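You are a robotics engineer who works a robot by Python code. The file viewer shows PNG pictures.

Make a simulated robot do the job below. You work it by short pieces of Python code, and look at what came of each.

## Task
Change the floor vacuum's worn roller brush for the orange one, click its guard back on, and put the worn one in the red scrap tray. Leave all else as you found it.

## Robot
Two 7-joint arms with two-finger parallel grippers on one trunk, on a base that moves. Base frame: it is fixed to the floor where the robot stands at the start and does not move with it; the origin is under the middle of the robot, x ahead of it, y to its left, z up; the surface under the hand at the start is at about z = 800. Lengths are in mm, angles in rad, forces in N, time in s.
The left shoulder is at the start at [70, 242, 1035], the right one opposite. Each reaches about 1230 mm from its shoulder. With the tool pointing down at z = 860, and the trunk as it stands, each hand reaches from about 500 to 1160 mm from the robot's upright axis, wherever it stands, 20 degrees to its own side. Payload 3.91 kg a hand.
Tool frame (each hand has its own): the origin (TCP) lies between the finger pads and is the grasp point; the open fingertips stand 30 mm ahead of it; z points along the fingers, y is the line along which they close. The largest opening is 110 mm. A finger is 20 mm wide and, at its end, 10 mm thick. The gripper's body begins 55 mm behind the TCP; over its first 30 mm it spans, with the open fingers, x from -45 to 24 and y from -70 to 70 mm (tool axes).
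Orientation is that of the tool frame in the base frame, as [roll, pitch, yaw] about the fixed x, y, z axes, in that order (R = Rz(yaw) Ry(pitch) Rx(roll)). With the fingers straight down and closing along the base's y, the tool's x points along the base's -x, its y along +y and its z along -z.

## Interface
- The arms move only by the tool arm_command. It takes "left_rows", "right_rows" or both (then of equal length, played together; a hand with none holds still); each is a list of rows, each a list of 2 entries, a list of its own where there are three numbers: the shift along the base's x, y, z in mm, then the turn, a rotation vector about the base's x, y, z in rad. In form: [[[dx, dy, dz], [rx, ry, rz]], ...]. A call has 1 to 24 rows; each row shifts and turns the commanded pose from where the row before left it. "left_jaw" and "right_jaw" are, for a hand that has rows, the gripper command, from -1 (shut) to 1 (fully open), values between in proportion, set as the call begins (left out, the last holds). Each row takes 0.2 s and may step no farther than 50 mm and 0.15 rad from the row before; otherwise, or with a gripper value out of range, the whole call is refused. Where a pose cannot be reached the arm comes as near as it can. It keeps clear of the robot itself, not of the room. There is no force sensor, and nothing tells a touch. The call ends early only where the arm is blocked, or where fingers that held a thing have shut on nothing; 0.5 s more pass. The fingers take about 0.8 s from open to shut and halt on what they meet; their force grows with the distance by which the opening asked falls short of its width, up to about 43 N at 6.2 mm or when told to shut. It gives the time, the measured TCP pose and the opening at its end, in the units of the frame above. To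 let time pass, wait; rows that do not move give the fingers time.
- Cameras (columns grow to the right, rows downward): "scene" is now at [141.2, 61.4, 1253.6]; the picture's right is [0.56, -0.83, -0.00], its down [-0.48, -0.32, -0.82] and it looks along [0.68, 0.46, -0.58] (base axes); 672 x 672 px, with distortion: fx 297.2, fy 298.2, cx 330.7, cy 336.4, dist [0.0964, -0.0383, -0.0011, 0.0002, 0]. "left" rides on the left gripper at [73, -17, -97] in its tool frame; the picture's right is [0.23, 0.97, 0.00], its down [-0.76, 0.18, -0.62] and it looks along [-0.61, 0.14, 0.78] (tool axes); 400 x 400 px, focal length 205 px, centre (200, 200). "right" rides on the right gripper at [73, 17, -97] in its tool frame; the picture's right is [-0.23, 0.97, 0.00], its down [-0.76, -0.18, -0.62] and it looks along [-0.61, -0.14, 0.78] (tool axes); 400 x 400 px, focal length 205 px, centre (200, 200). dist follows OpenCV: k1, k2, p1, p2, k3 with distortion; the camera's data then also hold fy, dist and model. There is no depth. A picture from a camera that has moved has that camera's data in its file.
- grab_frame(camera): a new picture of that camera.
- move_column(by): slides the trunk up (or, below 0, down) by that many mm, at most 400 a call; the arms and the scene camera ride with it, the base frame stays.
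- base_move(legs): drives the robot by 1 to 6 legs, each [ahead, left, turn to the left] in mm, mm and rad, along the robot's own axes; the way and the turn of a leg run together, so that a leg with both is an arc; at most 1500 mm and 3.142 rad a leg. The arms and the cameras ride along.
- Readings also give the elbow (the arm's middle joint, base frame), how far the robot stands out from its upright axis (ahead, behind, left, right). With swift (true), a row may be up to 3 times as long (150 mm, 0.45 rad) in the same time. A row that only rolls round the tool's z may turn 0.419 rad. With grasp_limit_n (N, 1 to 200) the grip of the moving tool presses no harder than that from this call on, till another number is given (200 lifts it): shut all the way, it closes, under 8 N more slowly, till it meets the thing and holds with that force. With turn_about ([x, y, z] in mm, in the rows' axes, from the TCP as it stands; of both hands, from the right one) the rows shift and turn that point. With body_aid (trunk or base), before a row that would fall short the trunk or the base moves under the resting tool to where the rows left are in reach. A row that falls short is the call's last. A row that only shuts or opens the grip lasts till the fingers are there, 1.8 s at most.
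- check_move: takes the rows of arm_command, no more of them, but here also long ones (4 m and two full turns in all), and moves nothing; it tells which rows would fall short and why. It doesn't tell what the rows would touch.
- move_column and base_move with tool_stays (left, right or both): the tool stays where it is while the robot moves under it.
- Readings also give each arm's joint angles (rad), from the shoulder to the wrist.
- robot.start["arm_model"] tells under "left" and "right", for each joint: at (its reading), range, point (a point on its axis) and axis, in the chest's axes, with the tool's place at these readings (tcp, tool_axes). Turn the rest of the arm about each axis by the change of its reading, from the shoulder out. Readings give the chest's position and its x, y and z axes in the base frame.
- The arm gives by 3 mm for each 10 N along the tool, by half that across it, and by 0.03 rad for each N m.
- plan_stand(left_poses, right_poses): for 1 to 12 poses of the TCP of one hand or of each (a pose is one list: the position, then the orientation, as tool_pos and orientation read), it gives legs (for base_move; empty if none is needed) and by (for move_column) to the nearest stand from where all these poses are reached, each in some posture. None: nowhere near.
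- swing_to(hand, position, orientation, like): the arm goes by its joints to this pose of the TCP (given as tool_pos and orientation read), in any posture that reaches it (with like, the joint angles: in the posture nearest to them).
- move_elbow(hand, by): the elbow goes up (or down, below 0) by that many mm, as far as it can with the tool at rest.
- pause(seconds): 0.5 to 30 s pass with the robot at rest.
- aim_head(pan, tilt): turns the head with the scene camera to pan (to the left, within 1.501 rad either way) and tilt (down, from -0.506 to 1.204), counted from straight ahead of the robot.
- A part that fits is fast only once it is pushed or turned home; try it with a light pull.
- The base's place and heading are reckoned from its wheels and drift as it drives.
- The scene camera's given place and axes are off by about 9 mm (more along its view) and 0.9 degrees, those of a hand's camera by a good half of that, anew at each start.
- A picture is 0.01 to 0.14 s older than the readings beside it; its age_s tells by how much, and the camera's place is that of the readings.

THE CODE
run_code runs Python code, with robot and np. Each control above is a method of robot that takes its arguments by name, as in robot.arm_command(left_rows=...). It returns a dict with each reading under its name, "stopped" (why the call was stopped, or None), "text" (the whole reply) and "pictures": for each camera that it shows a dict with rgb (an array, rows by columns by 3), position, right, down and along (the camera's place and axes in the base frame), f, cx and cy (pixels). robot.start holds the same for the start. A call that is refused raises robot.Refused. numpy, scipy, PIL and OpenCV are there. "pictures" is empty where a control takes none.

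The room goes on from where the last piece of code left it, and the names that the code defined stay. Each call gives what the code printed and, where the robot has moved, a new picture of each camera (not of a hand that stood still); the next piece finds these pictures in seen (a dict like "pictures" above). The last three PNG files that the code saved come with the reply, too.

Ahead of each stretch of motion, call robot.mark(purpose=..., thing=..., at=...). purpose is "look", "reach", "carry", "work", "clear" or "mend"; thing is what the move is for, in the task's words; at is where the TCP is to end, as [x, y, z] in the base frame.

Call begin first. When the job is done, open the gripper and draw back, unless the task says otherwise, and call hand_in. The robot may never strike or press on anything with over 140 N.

Request:
begin()

```text
The code runs in /workdir/runs/start0.
t: 0.0
left_tool_pos: [531.3, 725.7, 1046.8]
left_orientation: [3.141, 0.0, -3.141]
left_opening: 109.9
left_joint angles: [-0.698, 1.499, 1.161, 1.841, 1.637, -2.025, 0.225]
left_elbow: [78.8, 781.3, 1022.8]
right_tool_pos: [638.1, 68.8, 1039.8]
right_orientation: [-3.138, -0.001, -3.141]
right_opening: 110.2
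right_joint angles: [1.52, 0.335, -1.115, 1.895, -1.478, 1.998, -1.573]
right_elbow: [592.0, -388.4, 1023.0]
trunk travel left (down, up): [-480.0, 460.0]
robot x, y, heading: [-3.6, 2.1, 0.004]
stands out: [701.0, 270.0, 861.0, 470.0]
chest position: [7.5, 4.7, 1033.6]
chest axes: [[1.0, 0.0, -0.0076], [0.0, 1.0, -0.0046], [0.0076, 0.0046, 1.0]]
head pan, tilt: [0.599, 0.606]
at 0 s; pictures: scene, right, left
```

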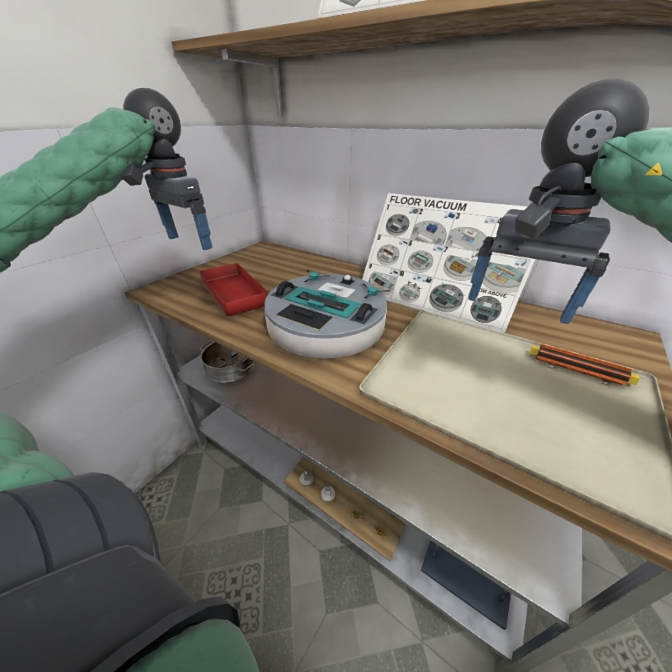

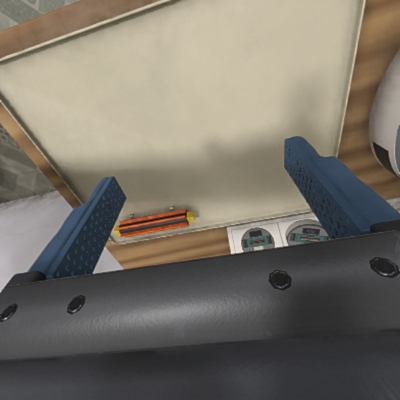

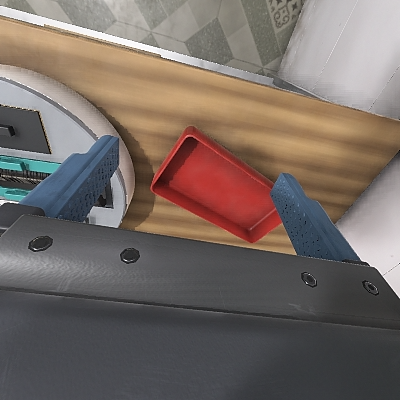

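```python
import cv2, json
from PIL import Image
print(robot.start.keys())
for k,v in robot.start.items():
    if k not in('pictures','text'): print(k, v)
P=robot.start['pictures']
for k,p in P.items(): print(k,{a:b for a,b in p.items() if a!='rgb'})
def crop(p,x0,y0,x1,y1,s,name):
    im=p['rgb'] if isinstance(p,dict) else p
    c=cv2.resize(im[y0:y1,x0:x1],None,fx=s,fy=s,interpolation=cv2.INTER_CUBIC)
    Image.fromarray(c).save(name)
crop(P['scene'],355,185,545,335,6,'card.png')
crop(P['scene'],255,255,400,365,7,'vac.png')
crop(P['scene'],510,325,660,405,6,'br.png')
```

```text
dict_keys(['stopped', 'text', 't', 'left_tool_pos', 'left_orientation', 'left_opening', 'left_joint angles', 'left_elbow', 'right_tool_pos', 'right_orientation', 'right_opening', 'right_joint angles', 'right_elbow', 'trunk travel left (down, up)', 'robot x, y, heading', 'stands out', 'chest position', 'chest axes', 'head pan, tilt', 'pictures', 'arm_model'])
stopped None
t 0.0
left_tool_pos [531.3, 725.7, 1046.8]
left_orientation [3.141, 0.0, -3.141]
left_opening 109.9
left_joint angles [-0.698, 1.499, 1.161, 1.841, 1.637, -2.025, 0.225]
left_elbow [78.8, 781.3, 1022.8]
right_tool_pos [638.1, 68.8, 1039.8]
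right_orientation [-3.138, -0.001, -3.141]
right_opening 110.2
right_joint angles [1.52, 0.335, -1.115, 1.895, -1.478, 1.998, -1.573]
right_elbow [592.0, -388.4, 1023.0]
trunk travel left (down, up) [-480.0, 460.0]
robot x, y, heading [-3.6, 2.1, 0.004]
stands out [701.0, 270.0, 861.0, 470.0]
chest position [7.5, 4.7, 1033.6]
chest axes [[1.0, 0.0, -0.0076], [0.0, 1.0, -0.0046], [0.0076, 0.0046, 1.0]]
head pan, tilt [0.599, 0.606]
arm_model {'left': {'at': [-0.69761, 1.49871, 1.16029, 1.84097, 1.63712, -2.02406, 0.2248], 'range': [[-1.15192, 2.96706], [-0.40143, 2.56563], [-2.56563, 2.56563], [0.03491, 2.51327], [-2.86234, 2.86234], [-2.00713, 2.00713], [-3.00197, 3.00197]], 'point': [[62.1, 151.1, 1.9], [62.1, 237.7, 2.3], [54.7, 399.6, -6.0], [70.3, 779.6, -8.5], [216.5, 783.3, 65.9], [511.8, 713.8, 218.2], [512.6, 714.3, 163.2]], 'axis': [[0.0, -1.0, -0.0046], [0.7712, 0.003, -0.6365], [0.0459, -0.9976, 0.0509], [0.4538, -0.0246, -0.8908], [-0.8699, 0.2046, -0.4488], [-0.2229, -0.9748, -0.0123], [-0.0146, -0.0093, 0.9999]], 'slides': [False, False, False, False, False, False, False], 'tcp': [514.5, 715.6, 28.2], 'tool_axes': [[-0.9999, 0.0001, -0.0146], [0.0, 1.0, 0.0093], [0.0146, 0.0093, -0.9999]]}, 'right': {'at': [1.52001, 0.33528, -1.11579, 1.89613, -1.47899, 1.99753, -1.57307], 'range': [[-1.15192, 2.96706], [-0.40143, 2.56563], [-2.56563, 2.56563], [0.03491, 2.51327], [-2.86234, 2.86234], [-2.00713, 2.00713], [-3.00197, 3.00197]], 'point': [[62.1, -160.6, 0.5], [62.1, -247.3, 0.1], [215.2, -300.6, -6.8], [584.0, -393.7, -6.8], [620.3, -250.3, 64.1], [619.0, 57.6, 207.1], [619.8, 58.0, 152.1]], 'axis': [[0.0, -1.0, -0.0046], [-0.0431, 0.0046, -0.9991], [0.9435, -0.3287, -0.0423], [-0.1057, -0.4192, 0.9017], [-0.0038, 0.9069, 0.4212], [-0.9999, 0.0025, -0.0144],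 [0.0144, 0.008, -0.9999]], 'slides': [False, False, False, False, False, False, False], 'tcp': [621.8, 59.1, 17.1], 'tool_axes': [[-0.9999, 0.0001, -0.0144], [0.0, 1.0, 0.008], [0.0144, 0.008, -0.9999]]}}
scene {'position': array([ 141.2,   61.4, 1253.6]), 'right': array([ 5.632e-01, -8.263e-01, -5.000e-04]), 'down': array([-0.4763, -0.3242, -0.8173]), 'along': array([ 0.6752,  0.4605, -0.5762]), 'f': 297.2, 'cx': 330.7, 'cy': 336.4, 'fy': 298.2, 'dist': array([ 0.0964, -0.0383, -0.0011,  0.0002,  0.    ]), 'model': 'radial', 'age_s': 0.13}
right {'position': array([ 563.7,   84.7, 1137.9]), 'right': array([ 0.2278,  0.9737, -0.0017]), 'down': array([ 0.7616, -0.177 ,  0.6234]), 'along': array([ 0.6068, -0.1433, -0.7819]), 'f': 205.1, 'cx': 200.0, 'cy': 200.0, 'age_s': 0.11}
left {'position': array([ 457.3,  707.2, 1144.5]), 'right': array([-0.2273,  0.9739,  0.001 ]), 'down': array([0.7619, 0.1772, 0.6229]), 'along': array([ 0.6064,  0.1424, -0.7822]), 'f': 205.1, 'cx': 200.0, 'cy': 200.0, 'age_s': 0.121}
at 0 s; pictures: card.png, vac.png, br.png
```

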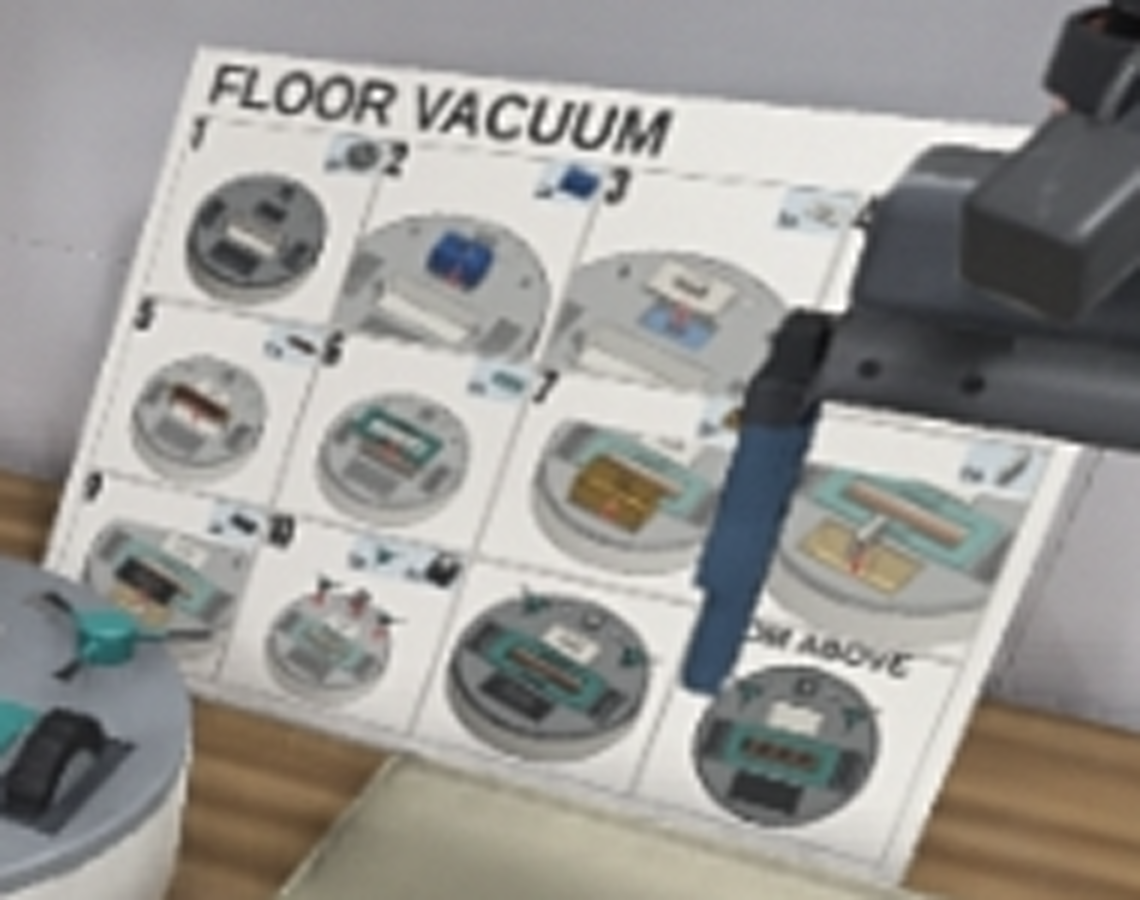

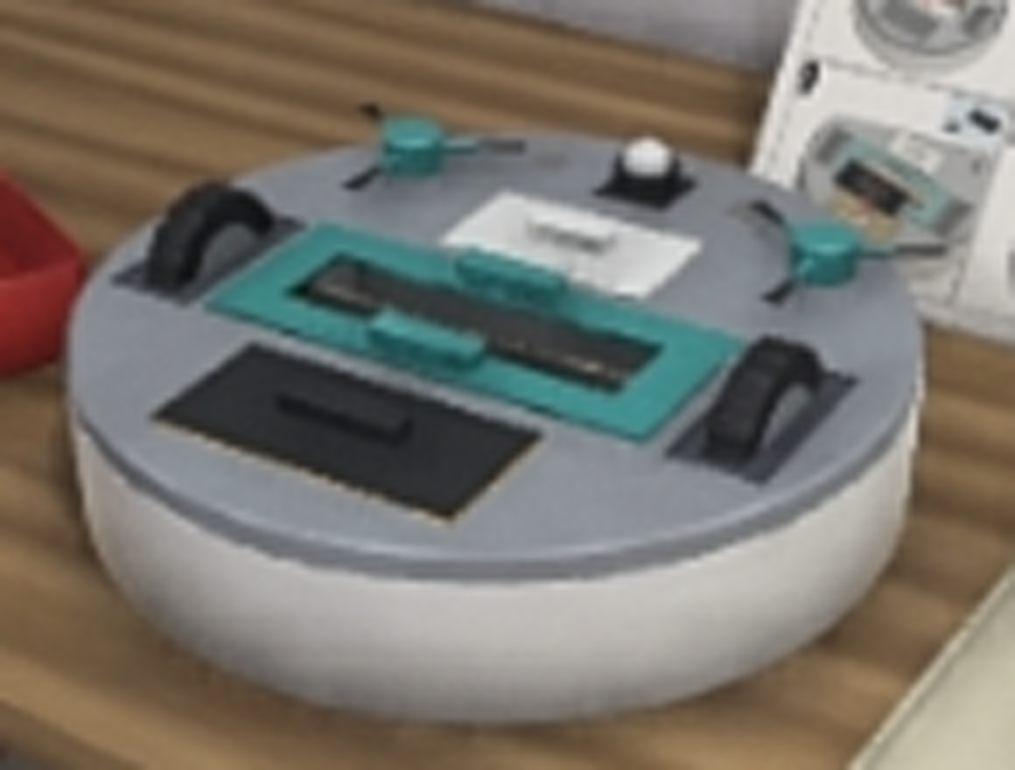

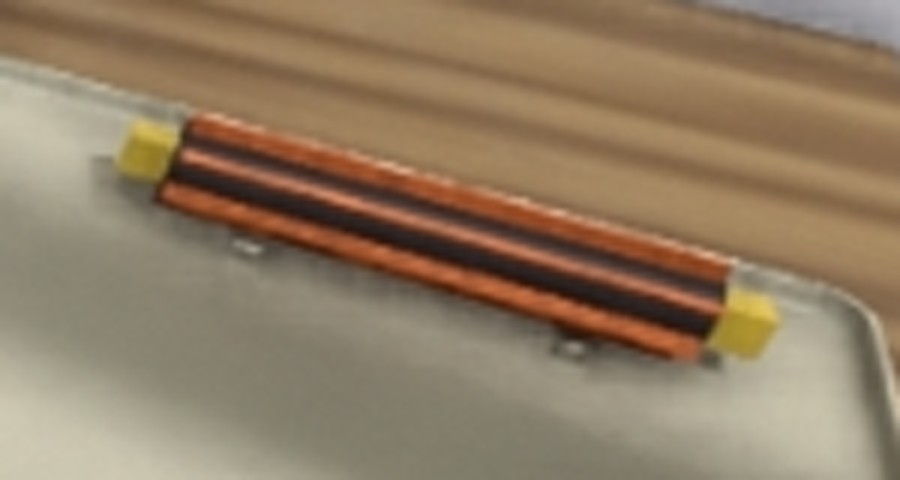

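```python
from scipy.spatial.transform import Rotation as Rot
np.set_printoptions(precision=3,suppress=True)
def ray(p,u,v):
    if 'dist' in p:
        K=np.array([[p['f'],0,p['cx']],[0,p['fy'],p['cy']],[0,0,1]])
        x,y=cv2.undistortPointsIter(np.array([[[u,v]]],float),K,np.array(p['dist']),None,None,(3,100,1e-10))[0,0]
    else:
        x,y=(u-p['cx'])/p['f'],(v-p['cy'])/p['f']
    d=np.array(p['right'])*x+np.array(p['down'])*y+np.array(p['along'])
    return np.array(p['position'],float),d/np.linalg.norm(d)
def hit(p,u,v,z):
    o,d=ray(p,u,v); return o+d*(z-o[2])/d[2]
def proj(p,X):
    X=np.atleast_2d(np.array(X,float))-p['position']
    c=np.stack([X@p['right'],X@p['down'],X@p['along']],1)
    x,y=c[:,0]/c[:,2],c[:,1]/c[:,2]
    if 'dist' in p:
        k1,k2,p1,p2,k3=p['dist']; r=x*x+y*y; s=1+k1*r+k2*r*r+k3*r**3
        x,y=x*s+2*p1*x*y+p2*(r+2*x*x), y*s+p1*(r+2*y*y)+2*p2*x*y
    return np.stack([p['cx']+p['f']*x,p['cy']+p.get('fy',p['f'])*y],1)
def tri(obs):
    A=np.zeros((3,3));b=np.zeros(3)
    rs=[ray(*o) for o in obs]
    for o,d in rs:
        M=np.eye(3)-np.outer(d,d);A+=M;b+=M@o
    X=np.linalg.solve(A,b)
    return X,[np.linalg.norm(np.cross(X-o,d)) for o,d in rs]
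def ortho(p,z,x0,x1,y0,y1,s,name=None,grid=50):
    # picture up = +x, picture right = -y
    xs=np.arange(x1,x0,-1/s);ys=np.arange(y1,y0,-1/s)
    Y,X=np.meshgrid(ys,xs)
    uv=proj(p,np.stack([X.ravel(),Y.ravel(),np.full(X.size,z)],1)).astype(np.float32)
    im=cv2.remap(p['rgb'],uv[:,0].reshape(X.shape),uv[:,1].reshape(X.shape),cv2.INTER_CUBIC)
    if grid:
        for x in range(int(np.ceil(x0/grid)*grid),int(x1),grid):
            r=int((x1-x)*s); cv2.line(im,(0,r),(12,r),(255,255,0),1); cv2.putText(im,str(x),(14,r+4),0,0.4,(255,255,0),1)
            for y in range(int(np.ceil(y0/grid)*grid),int(y1),grid):
                cv2.drawMarker(im,(int((y1-y)*s),r),(255,255,0),0,5,1)
        for y in range(int(np.ceil(y0/grid)*grid),int(y1),grid):
            c=int((y1-y)*s); cv2.line(im,(c,0),(c,12),(255,255,0),1); cv2.putText(im,str(y),(c-12,24),0,0.4,(255,255,0),1)
    if name: Image.fromarray(im).save(name)
    return im
S0=P['scene'];L0=P['left'];R0=P['right']
print('brush yellow', tri([(S0,510+148/6,325+150/6),(R0,191,217)]), tri([(S0,510+745/6,325+325/6),(R0,117,232)]))
print('red corner',tri([(S0,226,314),(L0,188,130)]))
ortho(S0,800,300,1100,-300,1000,0.8,'o1.png',100)
ortho(S0,880,400,800,200,600,2.5,'o2.png')
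crop(L0,0,50,200,250,5,'l.png')
```

```text
brush yellow (array([840.076,  -3.486, 834.528]), [np.float64(4.6960988421651635), np.float64(4.6960988421651075)]) (array([ 851.674, -172.795,  828.466]), [np.float64(1.523966222922883), np.float64(1.5239662229229856)])
red corner (array([576.108, 715.226, 817.194]), [np.float64(0.4863136785923084), np.float64(0.48631367859222413)])
at 0 s; pictures: o1.png, o2.png, l.png
```

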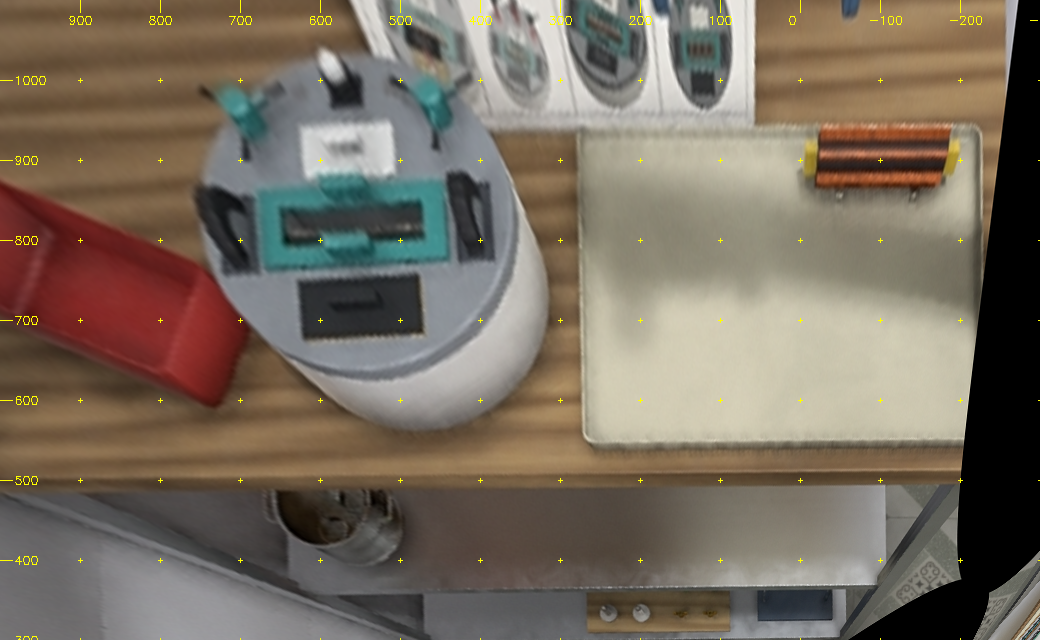

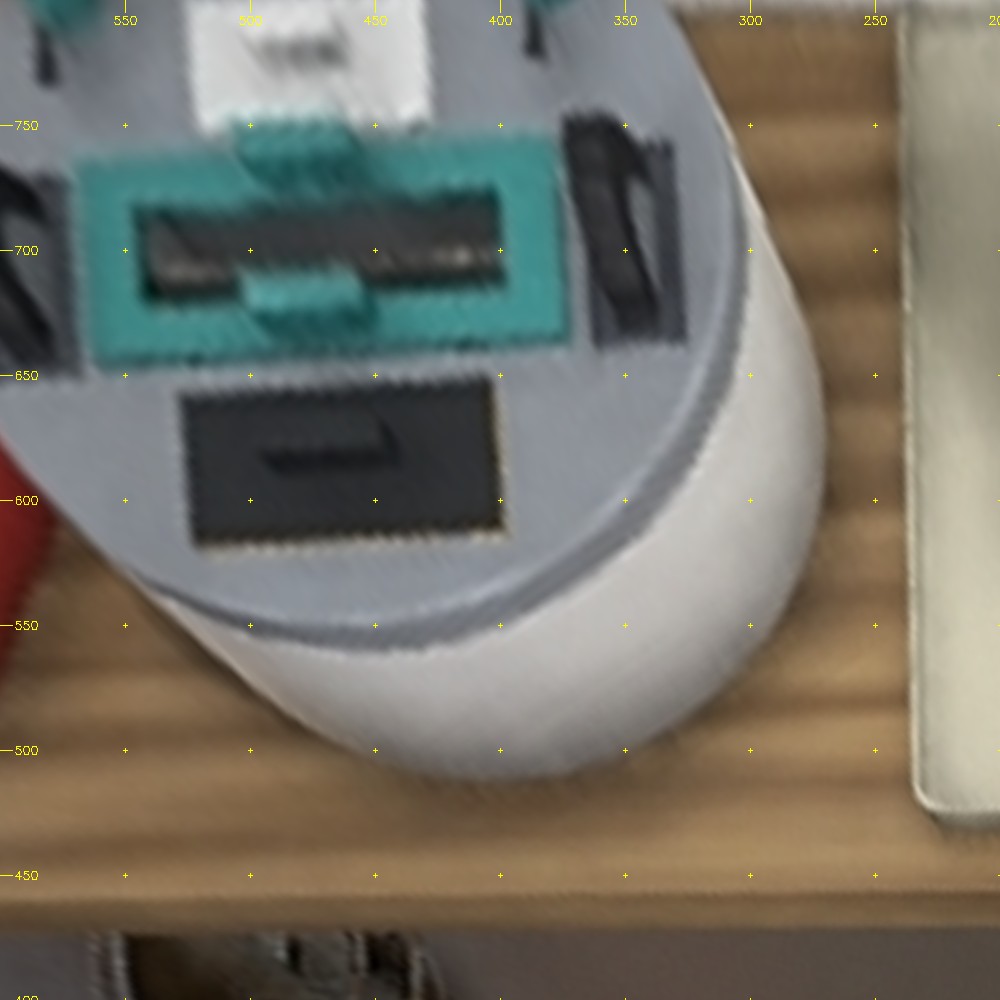

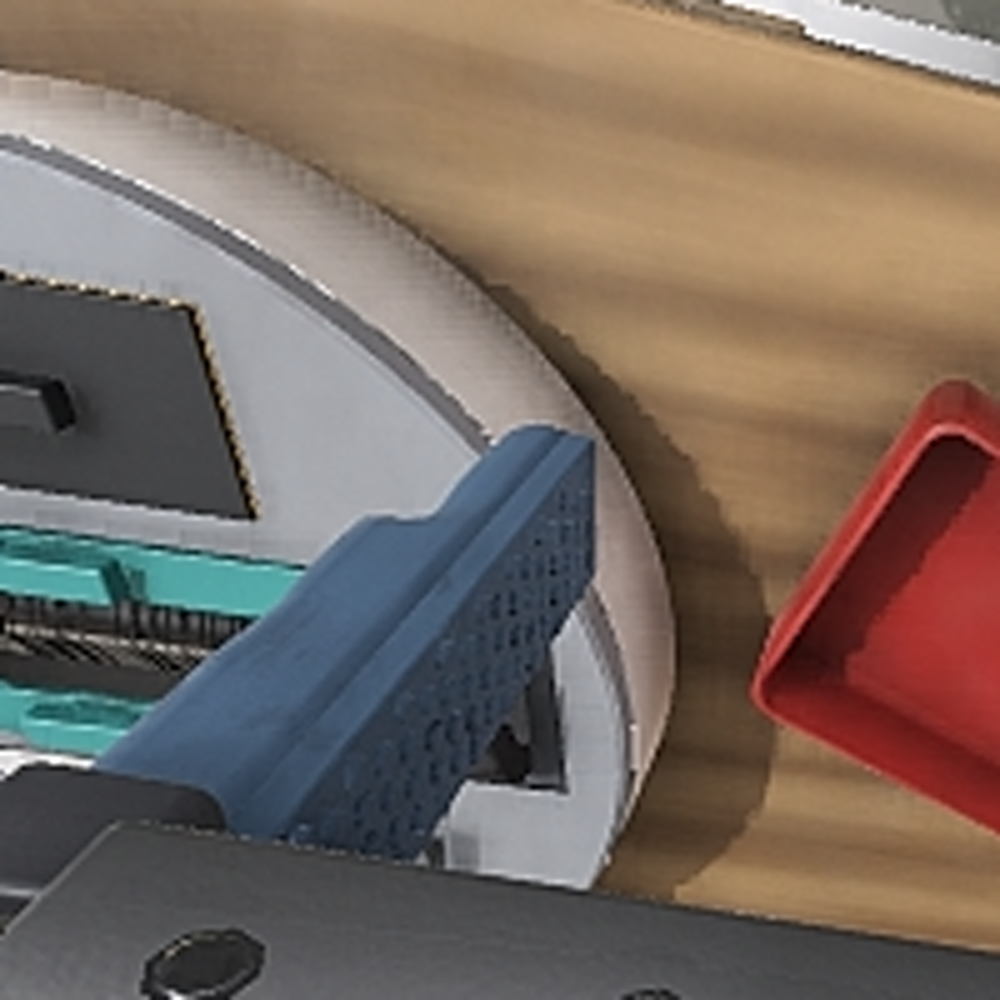

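```python
print(tri([(S0,255+152/7,255+417/7),(L0,192/5,50+305/5)]))
print(tri([(S0,255+250/7,255+342/7),(L0,255/5,50+518/5)]))
print(tri([(S0,255+305/7,255+218/7),(L0,567/5,50+793/5)]))
print('table corner',hit(S0,262,241,800),hit(S0,124,293,800),hit(S0,659,334,800))
# shelf: wall junction
for u,v in[(280,57),(500,36),(670,24)]:
    o,d=ray(S0,u,v); print(o+d*(1090-o[0])/d[0])
for u,v in[(173,51),(400,21)]:
    print(hit(S0,u,v,1500))
crop(S0,190,250,280,325,9,'red.png')
crop(S0,300,0,460,40,6,'top.png')
def R_of(yaw): # fingers down; yaw = direction of tool x in base
    return Rot.from_euler('xyz',[np.pi,0,yaw])
for dy in (np.pi/2,-np.pi/2):
    print(robot.check_move(right_rows=[[[60,400,-40],[0,0,dy]],[[0,0,-100],[0,0,0]]])['text'])
    print(robot.check_move(left_rows=[[[170,-255,-40],[0,0,dy]],[[0,0,-130],[0,0,0]],[[0,0,130],[0,0,0]],[[145,-560,0],[0,0,0]],[[0,0,-160],[0,0,0]]])['text'])
```

```text
(array([579.199, 523.977, 874.957]), [np.float64(5.407048428198155), np.float64(5.407048428198376)])
(array([637.089, 528.06 , 876.509]), [np.float64(5.259449289582454), np.float64(5.259449289582477)])
(array([752.989, 601.954, 854.772]), [np.float64(10.686235934863117), np.float64(10.68623593486299)])
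table corner [1134.013 1131.21   800.   ] [ 498.923 1103.309  800.   ] [1145.434 -254.828  800.   ]
[1090.     892.616 1394.098]
[1090.     277.149 1384.674]
[1090.      -7.642 1390.589]
[1404.602 1852.355 1500.   ]
[1462.162  685.915 1500.   ]
right hand would fall short: row 1, 2 (row 1: joint 7 at its end (1 is at the shoulder); short by 70.0 mm and 0.262 rad; another posture of the arm reaches the last pose; with body_aid the robot looks for a place from which the rows are in reach)
left hand would fall short: row 4, 5 (row 4: joint 1, 2 at its end (1 is at the shoulder); short by 198.0 mm and 0.0 rad; another posture of the arm reaches the last pose; with body_aid the robot looks for a place from which the rows are in reach)
every row is in reach
left hand would fall short: row 4, 5 (row 4: joint 1, 2 at its end (1 is at the shoulder); short by 197.0 mm and 0.0 rad; another posture of the arm reaches the last pose; with body_aid the robot looks for a place from which the rows are in reach)
at 0 s; pictures: scene, red.png, top.png
```

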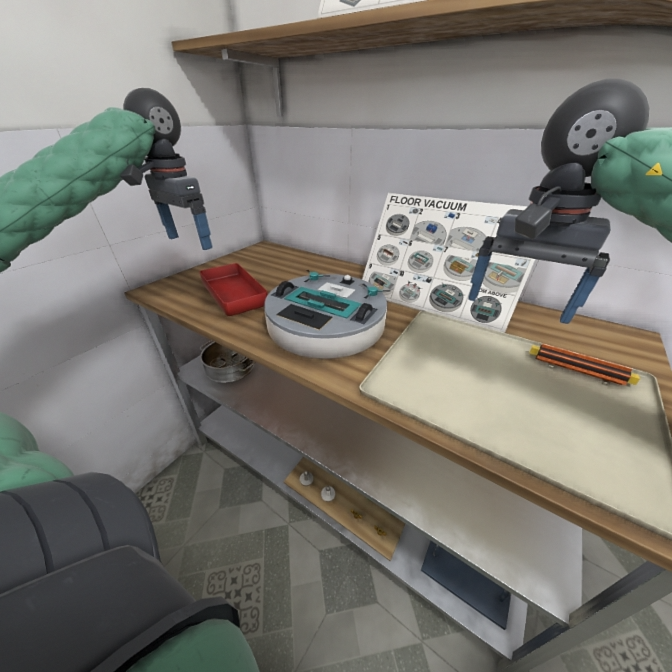

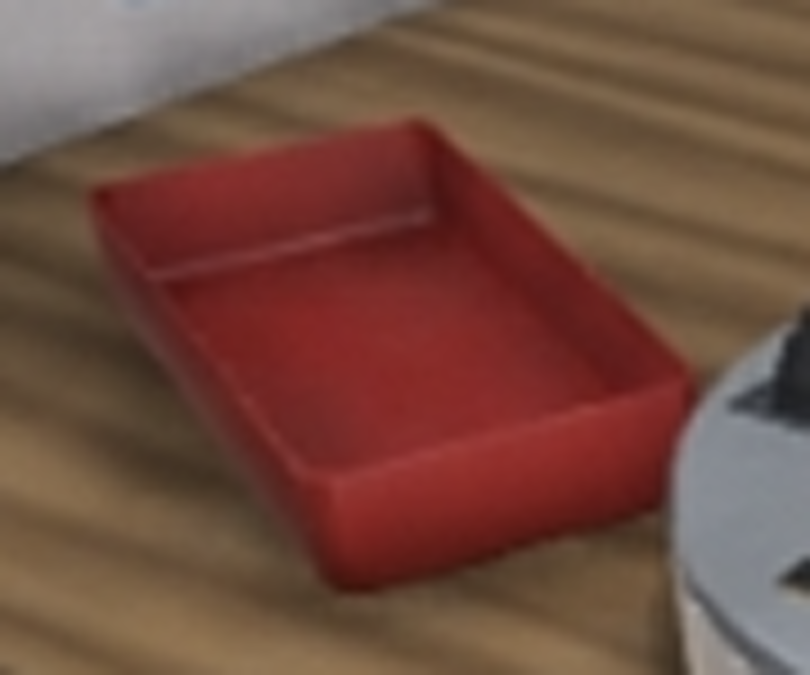

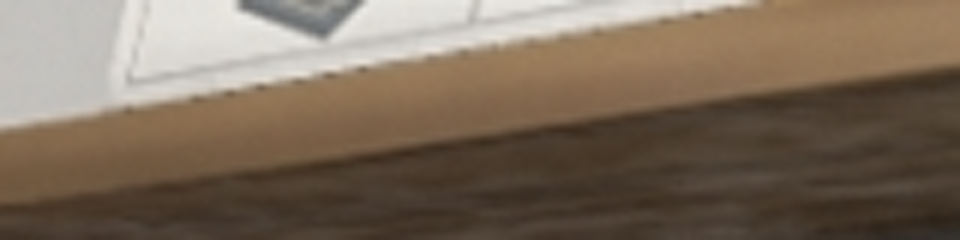

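```python
robot.mark(purpose='look',thing='instruction sheets and bench',at=robot.start['right_tool_pos'])
r=robot.aim_head(pan=0.42,tilt=0.28); print(r['text'])
S1=robot.grab_frame(camera='scene')['pictures']['scene']
crop(S1,240,20,440,190,5,'top.png')
```

```text
t: 1.2
left_tool_pos: [530.8, 725.8, 1046.7]
left_orientation: [3.141, -0.002, -3.141]
left_opening: 109.9
left_joint angles: [-0.696, 1.497, 1.161, 1.841, 1.637, -2.025, 0.225]
left_elbow: [78.8, 781.3, 1022.8]
right_tool_pos: [638.3, 68.5, 1039.8]
right_orientation: [-3.138, -0.002, -3.141]
right_opening: 110.2
right_joint angles: [1.52, 0.335, -1.115, 1.895, -1.478, 1.998, -1.574]
right_elbow: [592.0, -388.4, 1023.0]
trunk travel left (down, up): [-480.0, 460.0]
robot x, y, heading: [-3.6, 2.1, 0.004]
stands out: [701.0, 270.0, 861.0, 470.0]
chest position: [7.5, 4.7, 1033.6]
chest axes: [[1.0, 0.0, -0.0076], [0.0, 1.0, -0.0046], [0.0076, 0.0046, 1.0]]
head pan, tilt: [0.421, 0.279]
at 1 s; pictures: scene, top.png
```

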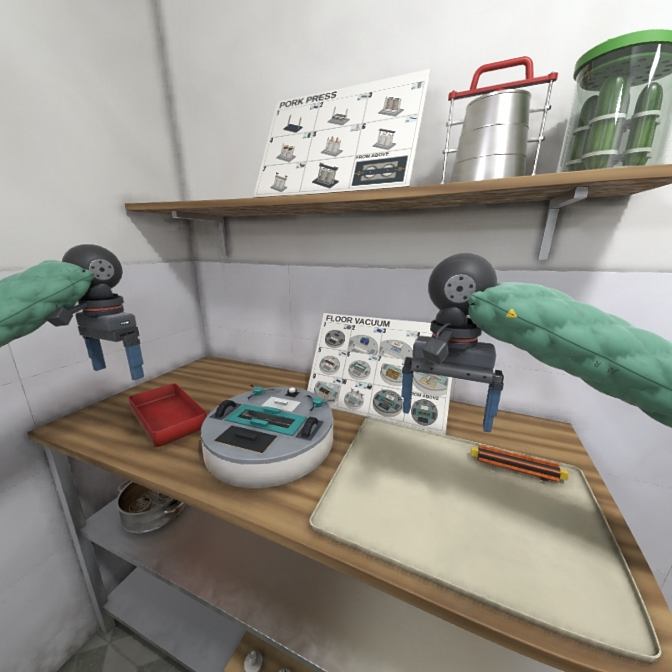

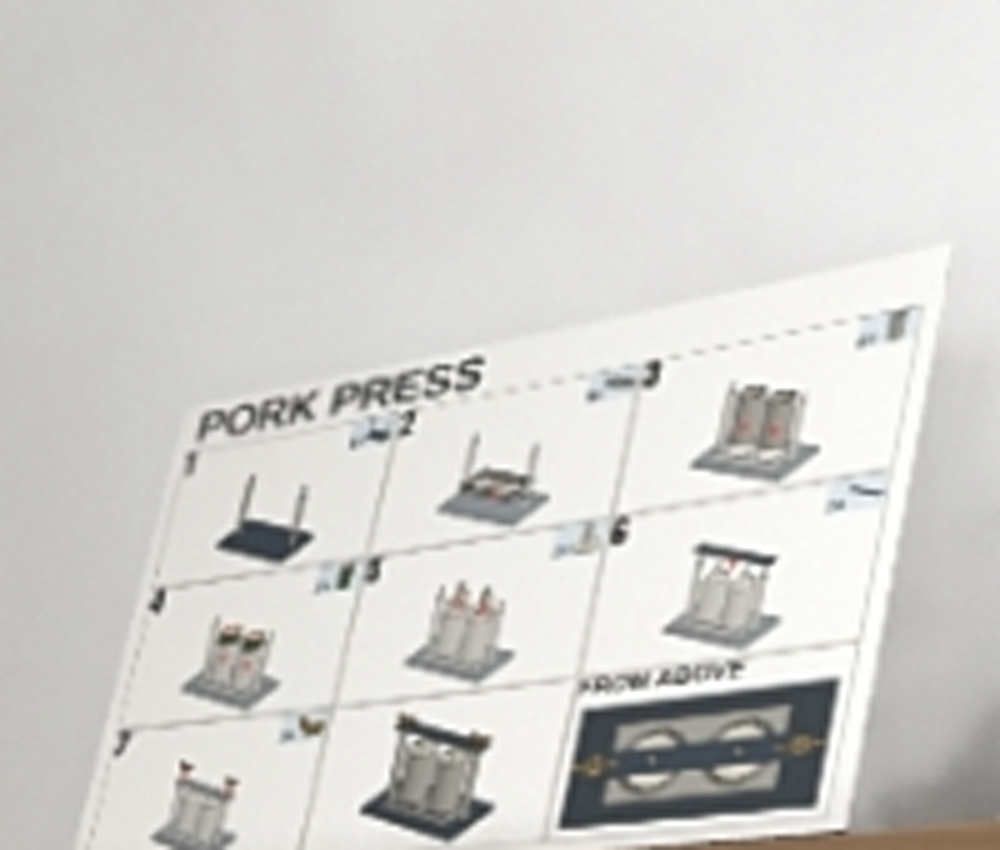

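```python
st=r
def pose(h,s=None):
    s=s or st
    return np.array(s[h+'_tool_pos'],float),Rot.from_euler('xyz',s[h+'_orientation'])
def rows_to(p0,R0_,wps,step=45,rstep=0.14):
    rows=[];p,R=np.array(p0,float),R0_
    for w in wps:
        q=np.array(w[0],float);Q=w[1] if w[1] is not None else R
        sp=w[2] if len(w)>2 else step
        rv=(Q*R.inv()).as_rotvec()
        n=max(1,int(np.ceil(max(np.linalg.norm(q-p)/sp,np.linalg.norm(rv)/rstep))))
        rows+=[[((q-p)/n).tolist(),(rv/n).tolist()]]*n
        p,R=q,Q
    return rows
def show(h):
    p,R=pose(h);print(h,p,np.array(st[h+'_orientation']),'open',st[h+'_opening'],'j',st[h+'_joint angles'],'stopped',st['stopped'],'t',st['t'])
def go(h,wps,jaw=None,**kw):
    global st
    rows=rows_to(*pose(h),wps)
    a={h+'_rows':rows}
    if jaw is not None:a[h+'_jaw']=jaw
    r=robot.arm_command(**a,**kw); st={**st,**r}; show(h); return r
def rel(h,rows,jaw=None,**kw):
    global st
    a={h+'_rows':[[list(map(float,x[:3])),list(map(float,x[3:])) if len(x)>3 else [0,0,0]] for x in rows]}
    if jaw is not None:a[h+'_jaw']=jaw
    r=robot.arm_command(**a,**kw); st={**st,**r}; show(h); return r
def grab(c): return robot.grab_frame(camera=c)['pictures'][c]
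def jaw(mm): return mm/55-1
yv=np.radians(93.3)
robot.mark(purpose='reach',thing='brush guard',at=[697,468,975])
r=go('right',[([697,468,975],R_of(yv))])
R1=grab('right');S2=grab('scene')
crop(R1,0,0,400,300,3,'r.png')
ortho(R1,878,600,800,340,600,4,'o.png')
crop(S2,300,305,460,440,7,'card.png')
```

```text
right [692.4 469.2 979.2] [3.14  0.003 1.633] open 110.2 j [1.766, -0.351, -1.52, 1.021, -1.412, 1.646, -0.25] stopped None t 4.6
at 5 s; pictures: scene, right, r.png, o.png, card.png
```

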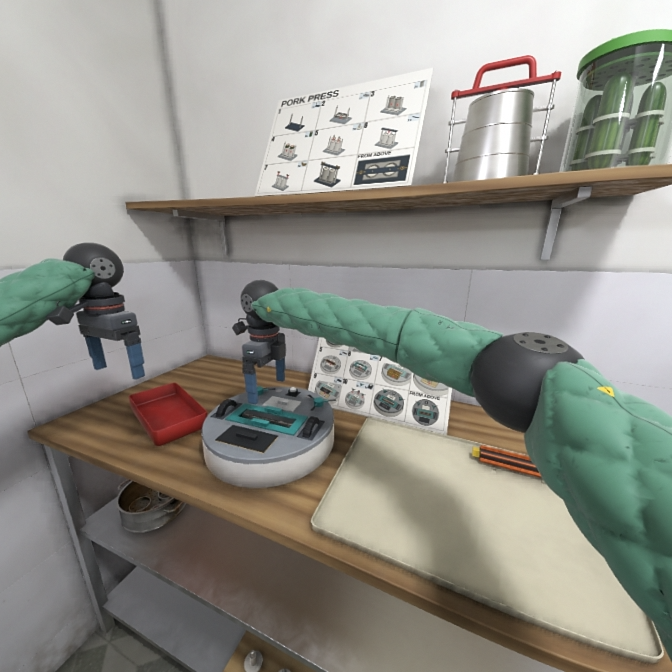

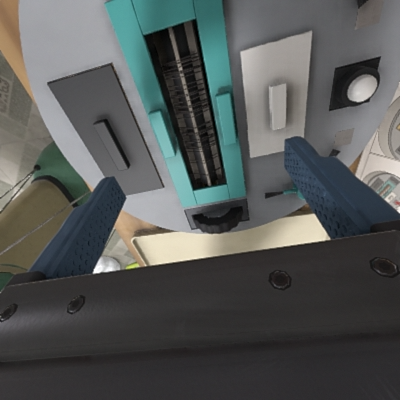

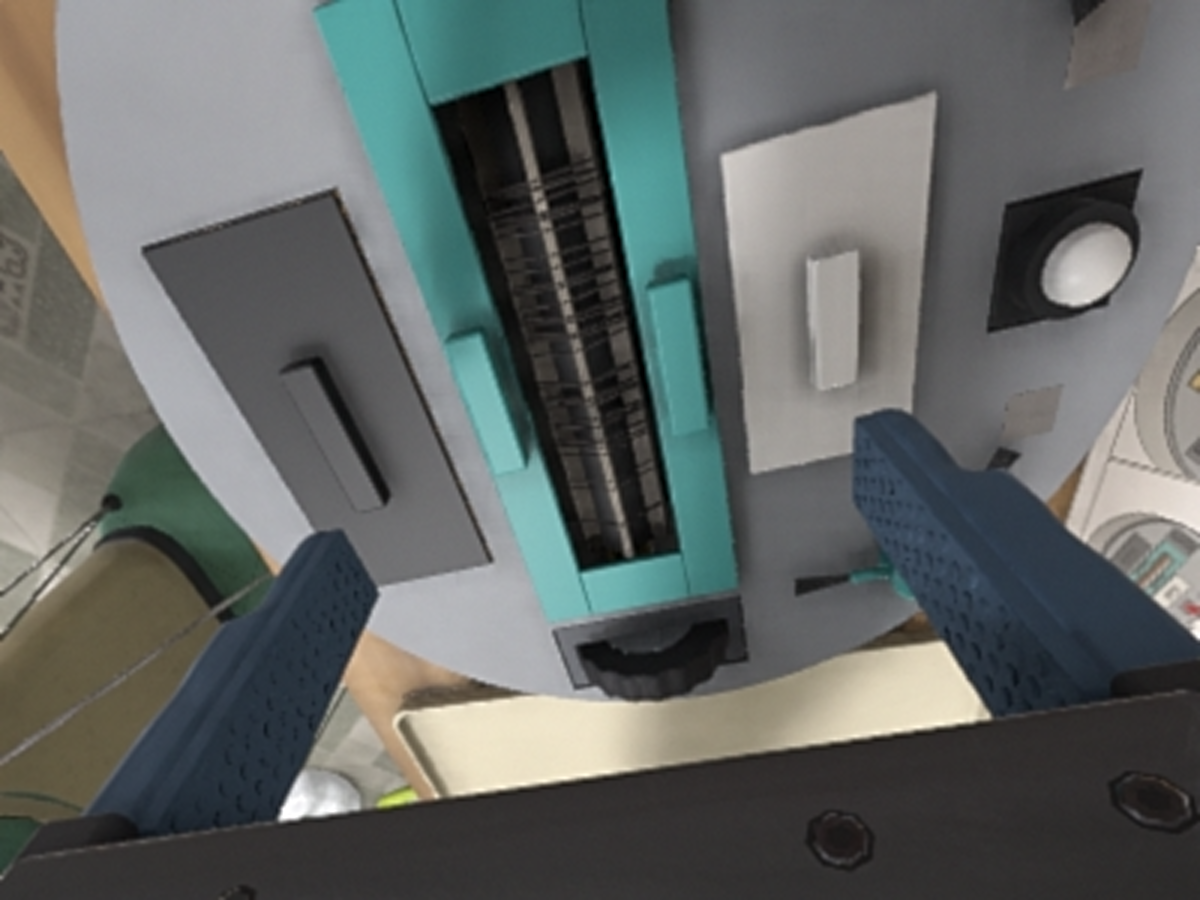

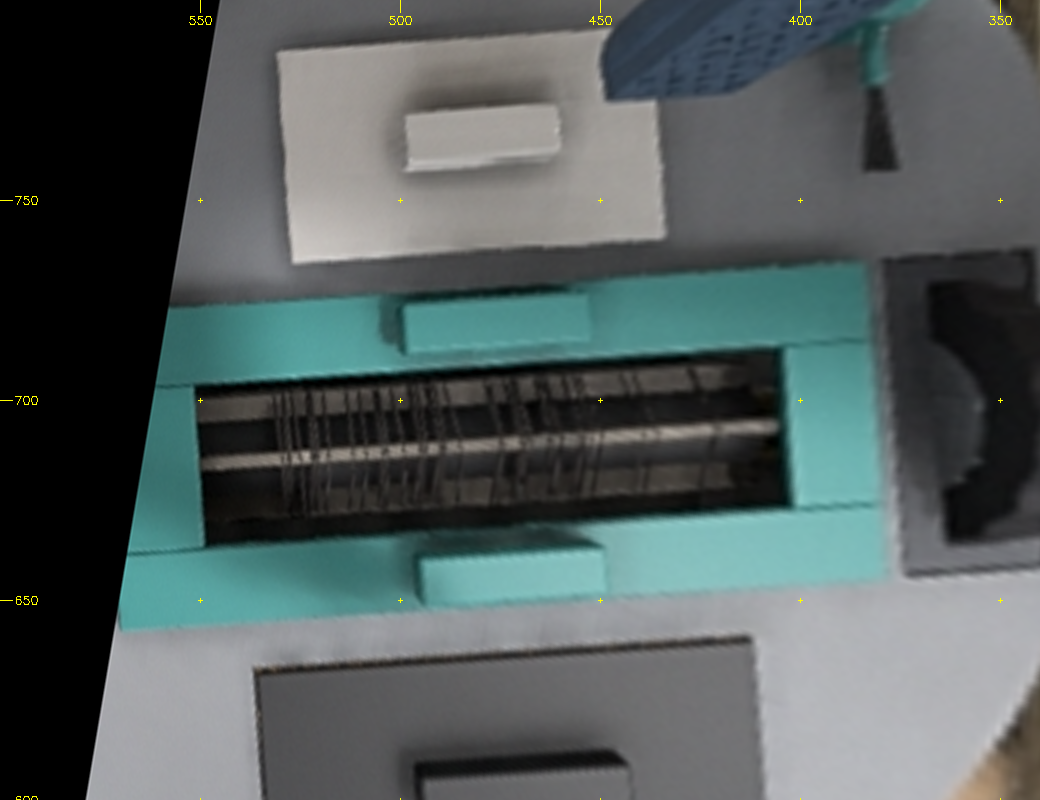

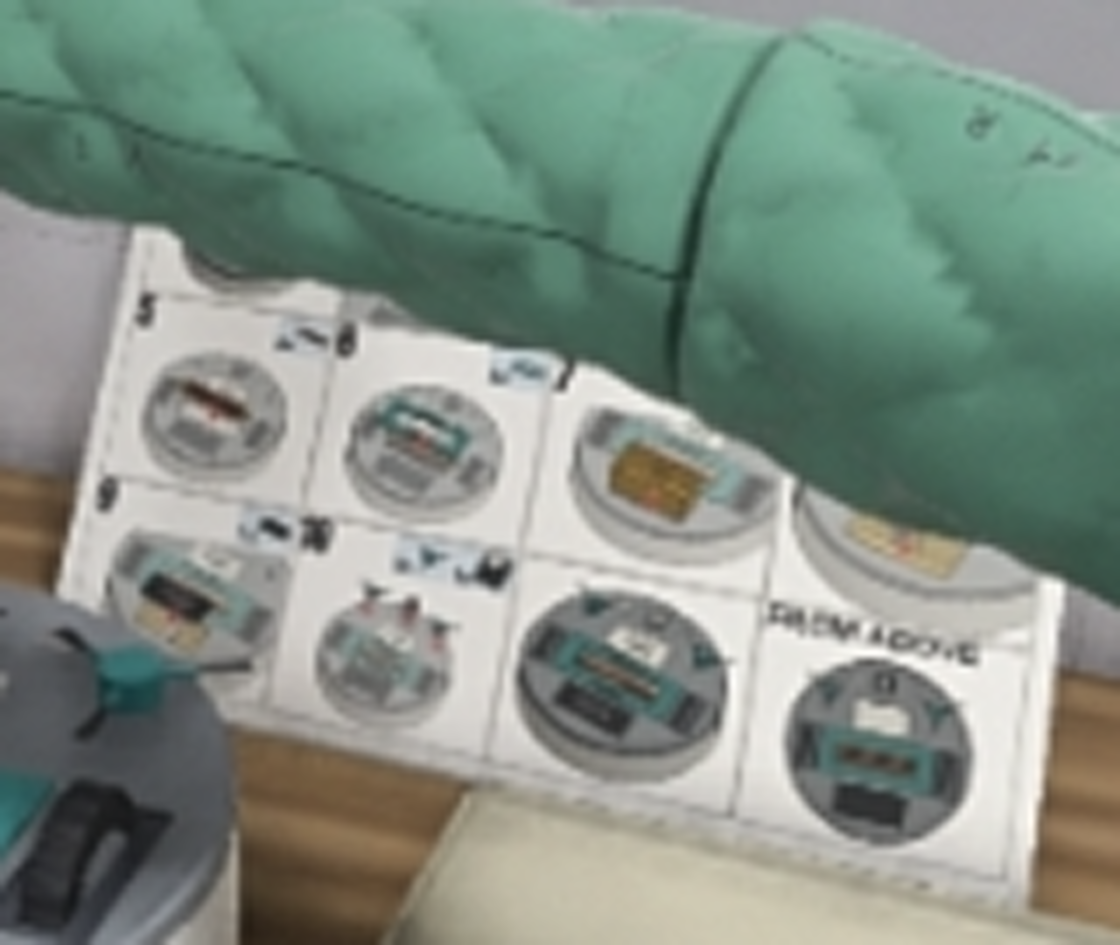

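```python
print(r['text'])
g=robot.grab_frame(camera='right');print(g['text'])
print({a:b for a,b in R1.items() if a!='rgb'});print({a:b for a,b in S2.items() if a!='rgb'});print({a:b for a,b in S1.items() if a!='rgb'})
p,R=pose('right')
for q in [(8,55,30),(-8,55,30),(8,-55,30),(-8,-55,30)]:
    print(q,proj(R1,p+R.apply(q))*3)
crop(R1,260,120,400,260,7,'f1.png');crop(R1,10,160,150,300,7,'f2.png')
crop(S2,195,360,345,490,7,'s.png')
```

```text
t: 4.6
left_tool_pos: [531.1, 725.8, 1046.7]
left_orientation: [3.141, -0.002, -3.141]
left_opening: 109.9
left_joint angles: [-0.707, 1.503, 1.173, 1.845, 1.641, -2.028, 0.232]
left_elbow: [80.0, 782.8, 1021.8]
right_tool_pos: [692.4, 469.2, 979.2]
right_orientation: [3.14, 0.003, 1.633]
right_opening: 110.2
right_joint angles: [1.766, -0.351, -1.52, 1.021, -1.412, 1.646, -0.25]
right_elbow: [554.0, -21.9, 1132.1]
right joints allow a turn about the tool's z of: [3.316, -2.618]
trunk travel left (down, up): [-480.0, 460.0]
robot x, y, heading: [-3.6, 2.1, 0.004]
stands out: [763.0, 270.0, 864.0, 322.0]
chest position: [8.8, 8.3, 1033.3]
chest axes: [[1.0, 0.0001, -0.0076], [-0.0001, 1.0, -0.0077], [0.0076, 0.0077, 0.9999]]
head pan, tilt: [0.421, 0.279]
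taken
{'position': array([ 705.1,  541.6, 1074.6]), 'right': array([ 0.986, -0.165,  0.001]), 'down': array([-0.13 , -0.769,  0.626]), 'along': array([-0.103, -0.618, -0.78 ]), 'f': 205.1, 'cx': 200.0, 'cy': 200.0, 'age_s': 0.117}
{'position': array([ 156.3,   53.2, 1286.1]), 'right': array([ 0.408, -0.913,  0.004]), 'down': array([-0.259, -0.12 , -0.959]), 'along': array([ 0.875,  0.391, -0.285]), 'f': 297.2, 'cx': 330.7, 'cy': 336.4, 'fy': 298.2, 'dist': array([ 0.096, -0.038, -0.001,  0.   ,  0.   ]), 'model': 'radial', 'age_s': 0.137}
{'position': array([ 156.3,   49.1, 1287.2]), 'right': array([ 0.408, -0.913,  0.001]), 'down': array([-0.259, -0.117, -0.959]), 'along': array([ 0.875,  0.391, -0.284]), 'f': 297.2, 'cx': 330.7, 'cy': 336.4, 'fy': 298.2, 'dist': array([ 0.096, -0.038, -0.001,  0.   ,  0.   ]), 'model': 'radial', 'age_s': 0.116}
(8, 55, 30) [[839.836 426.781]]
(-8, 55, 30) [[839.107 491.926]]
(8, -55, 30) [[365.233 526.544]]
(-8, -55, 30) [[394.051 578.982]]
at 5 s; pictures: f1.png, f2.png, s.png
```

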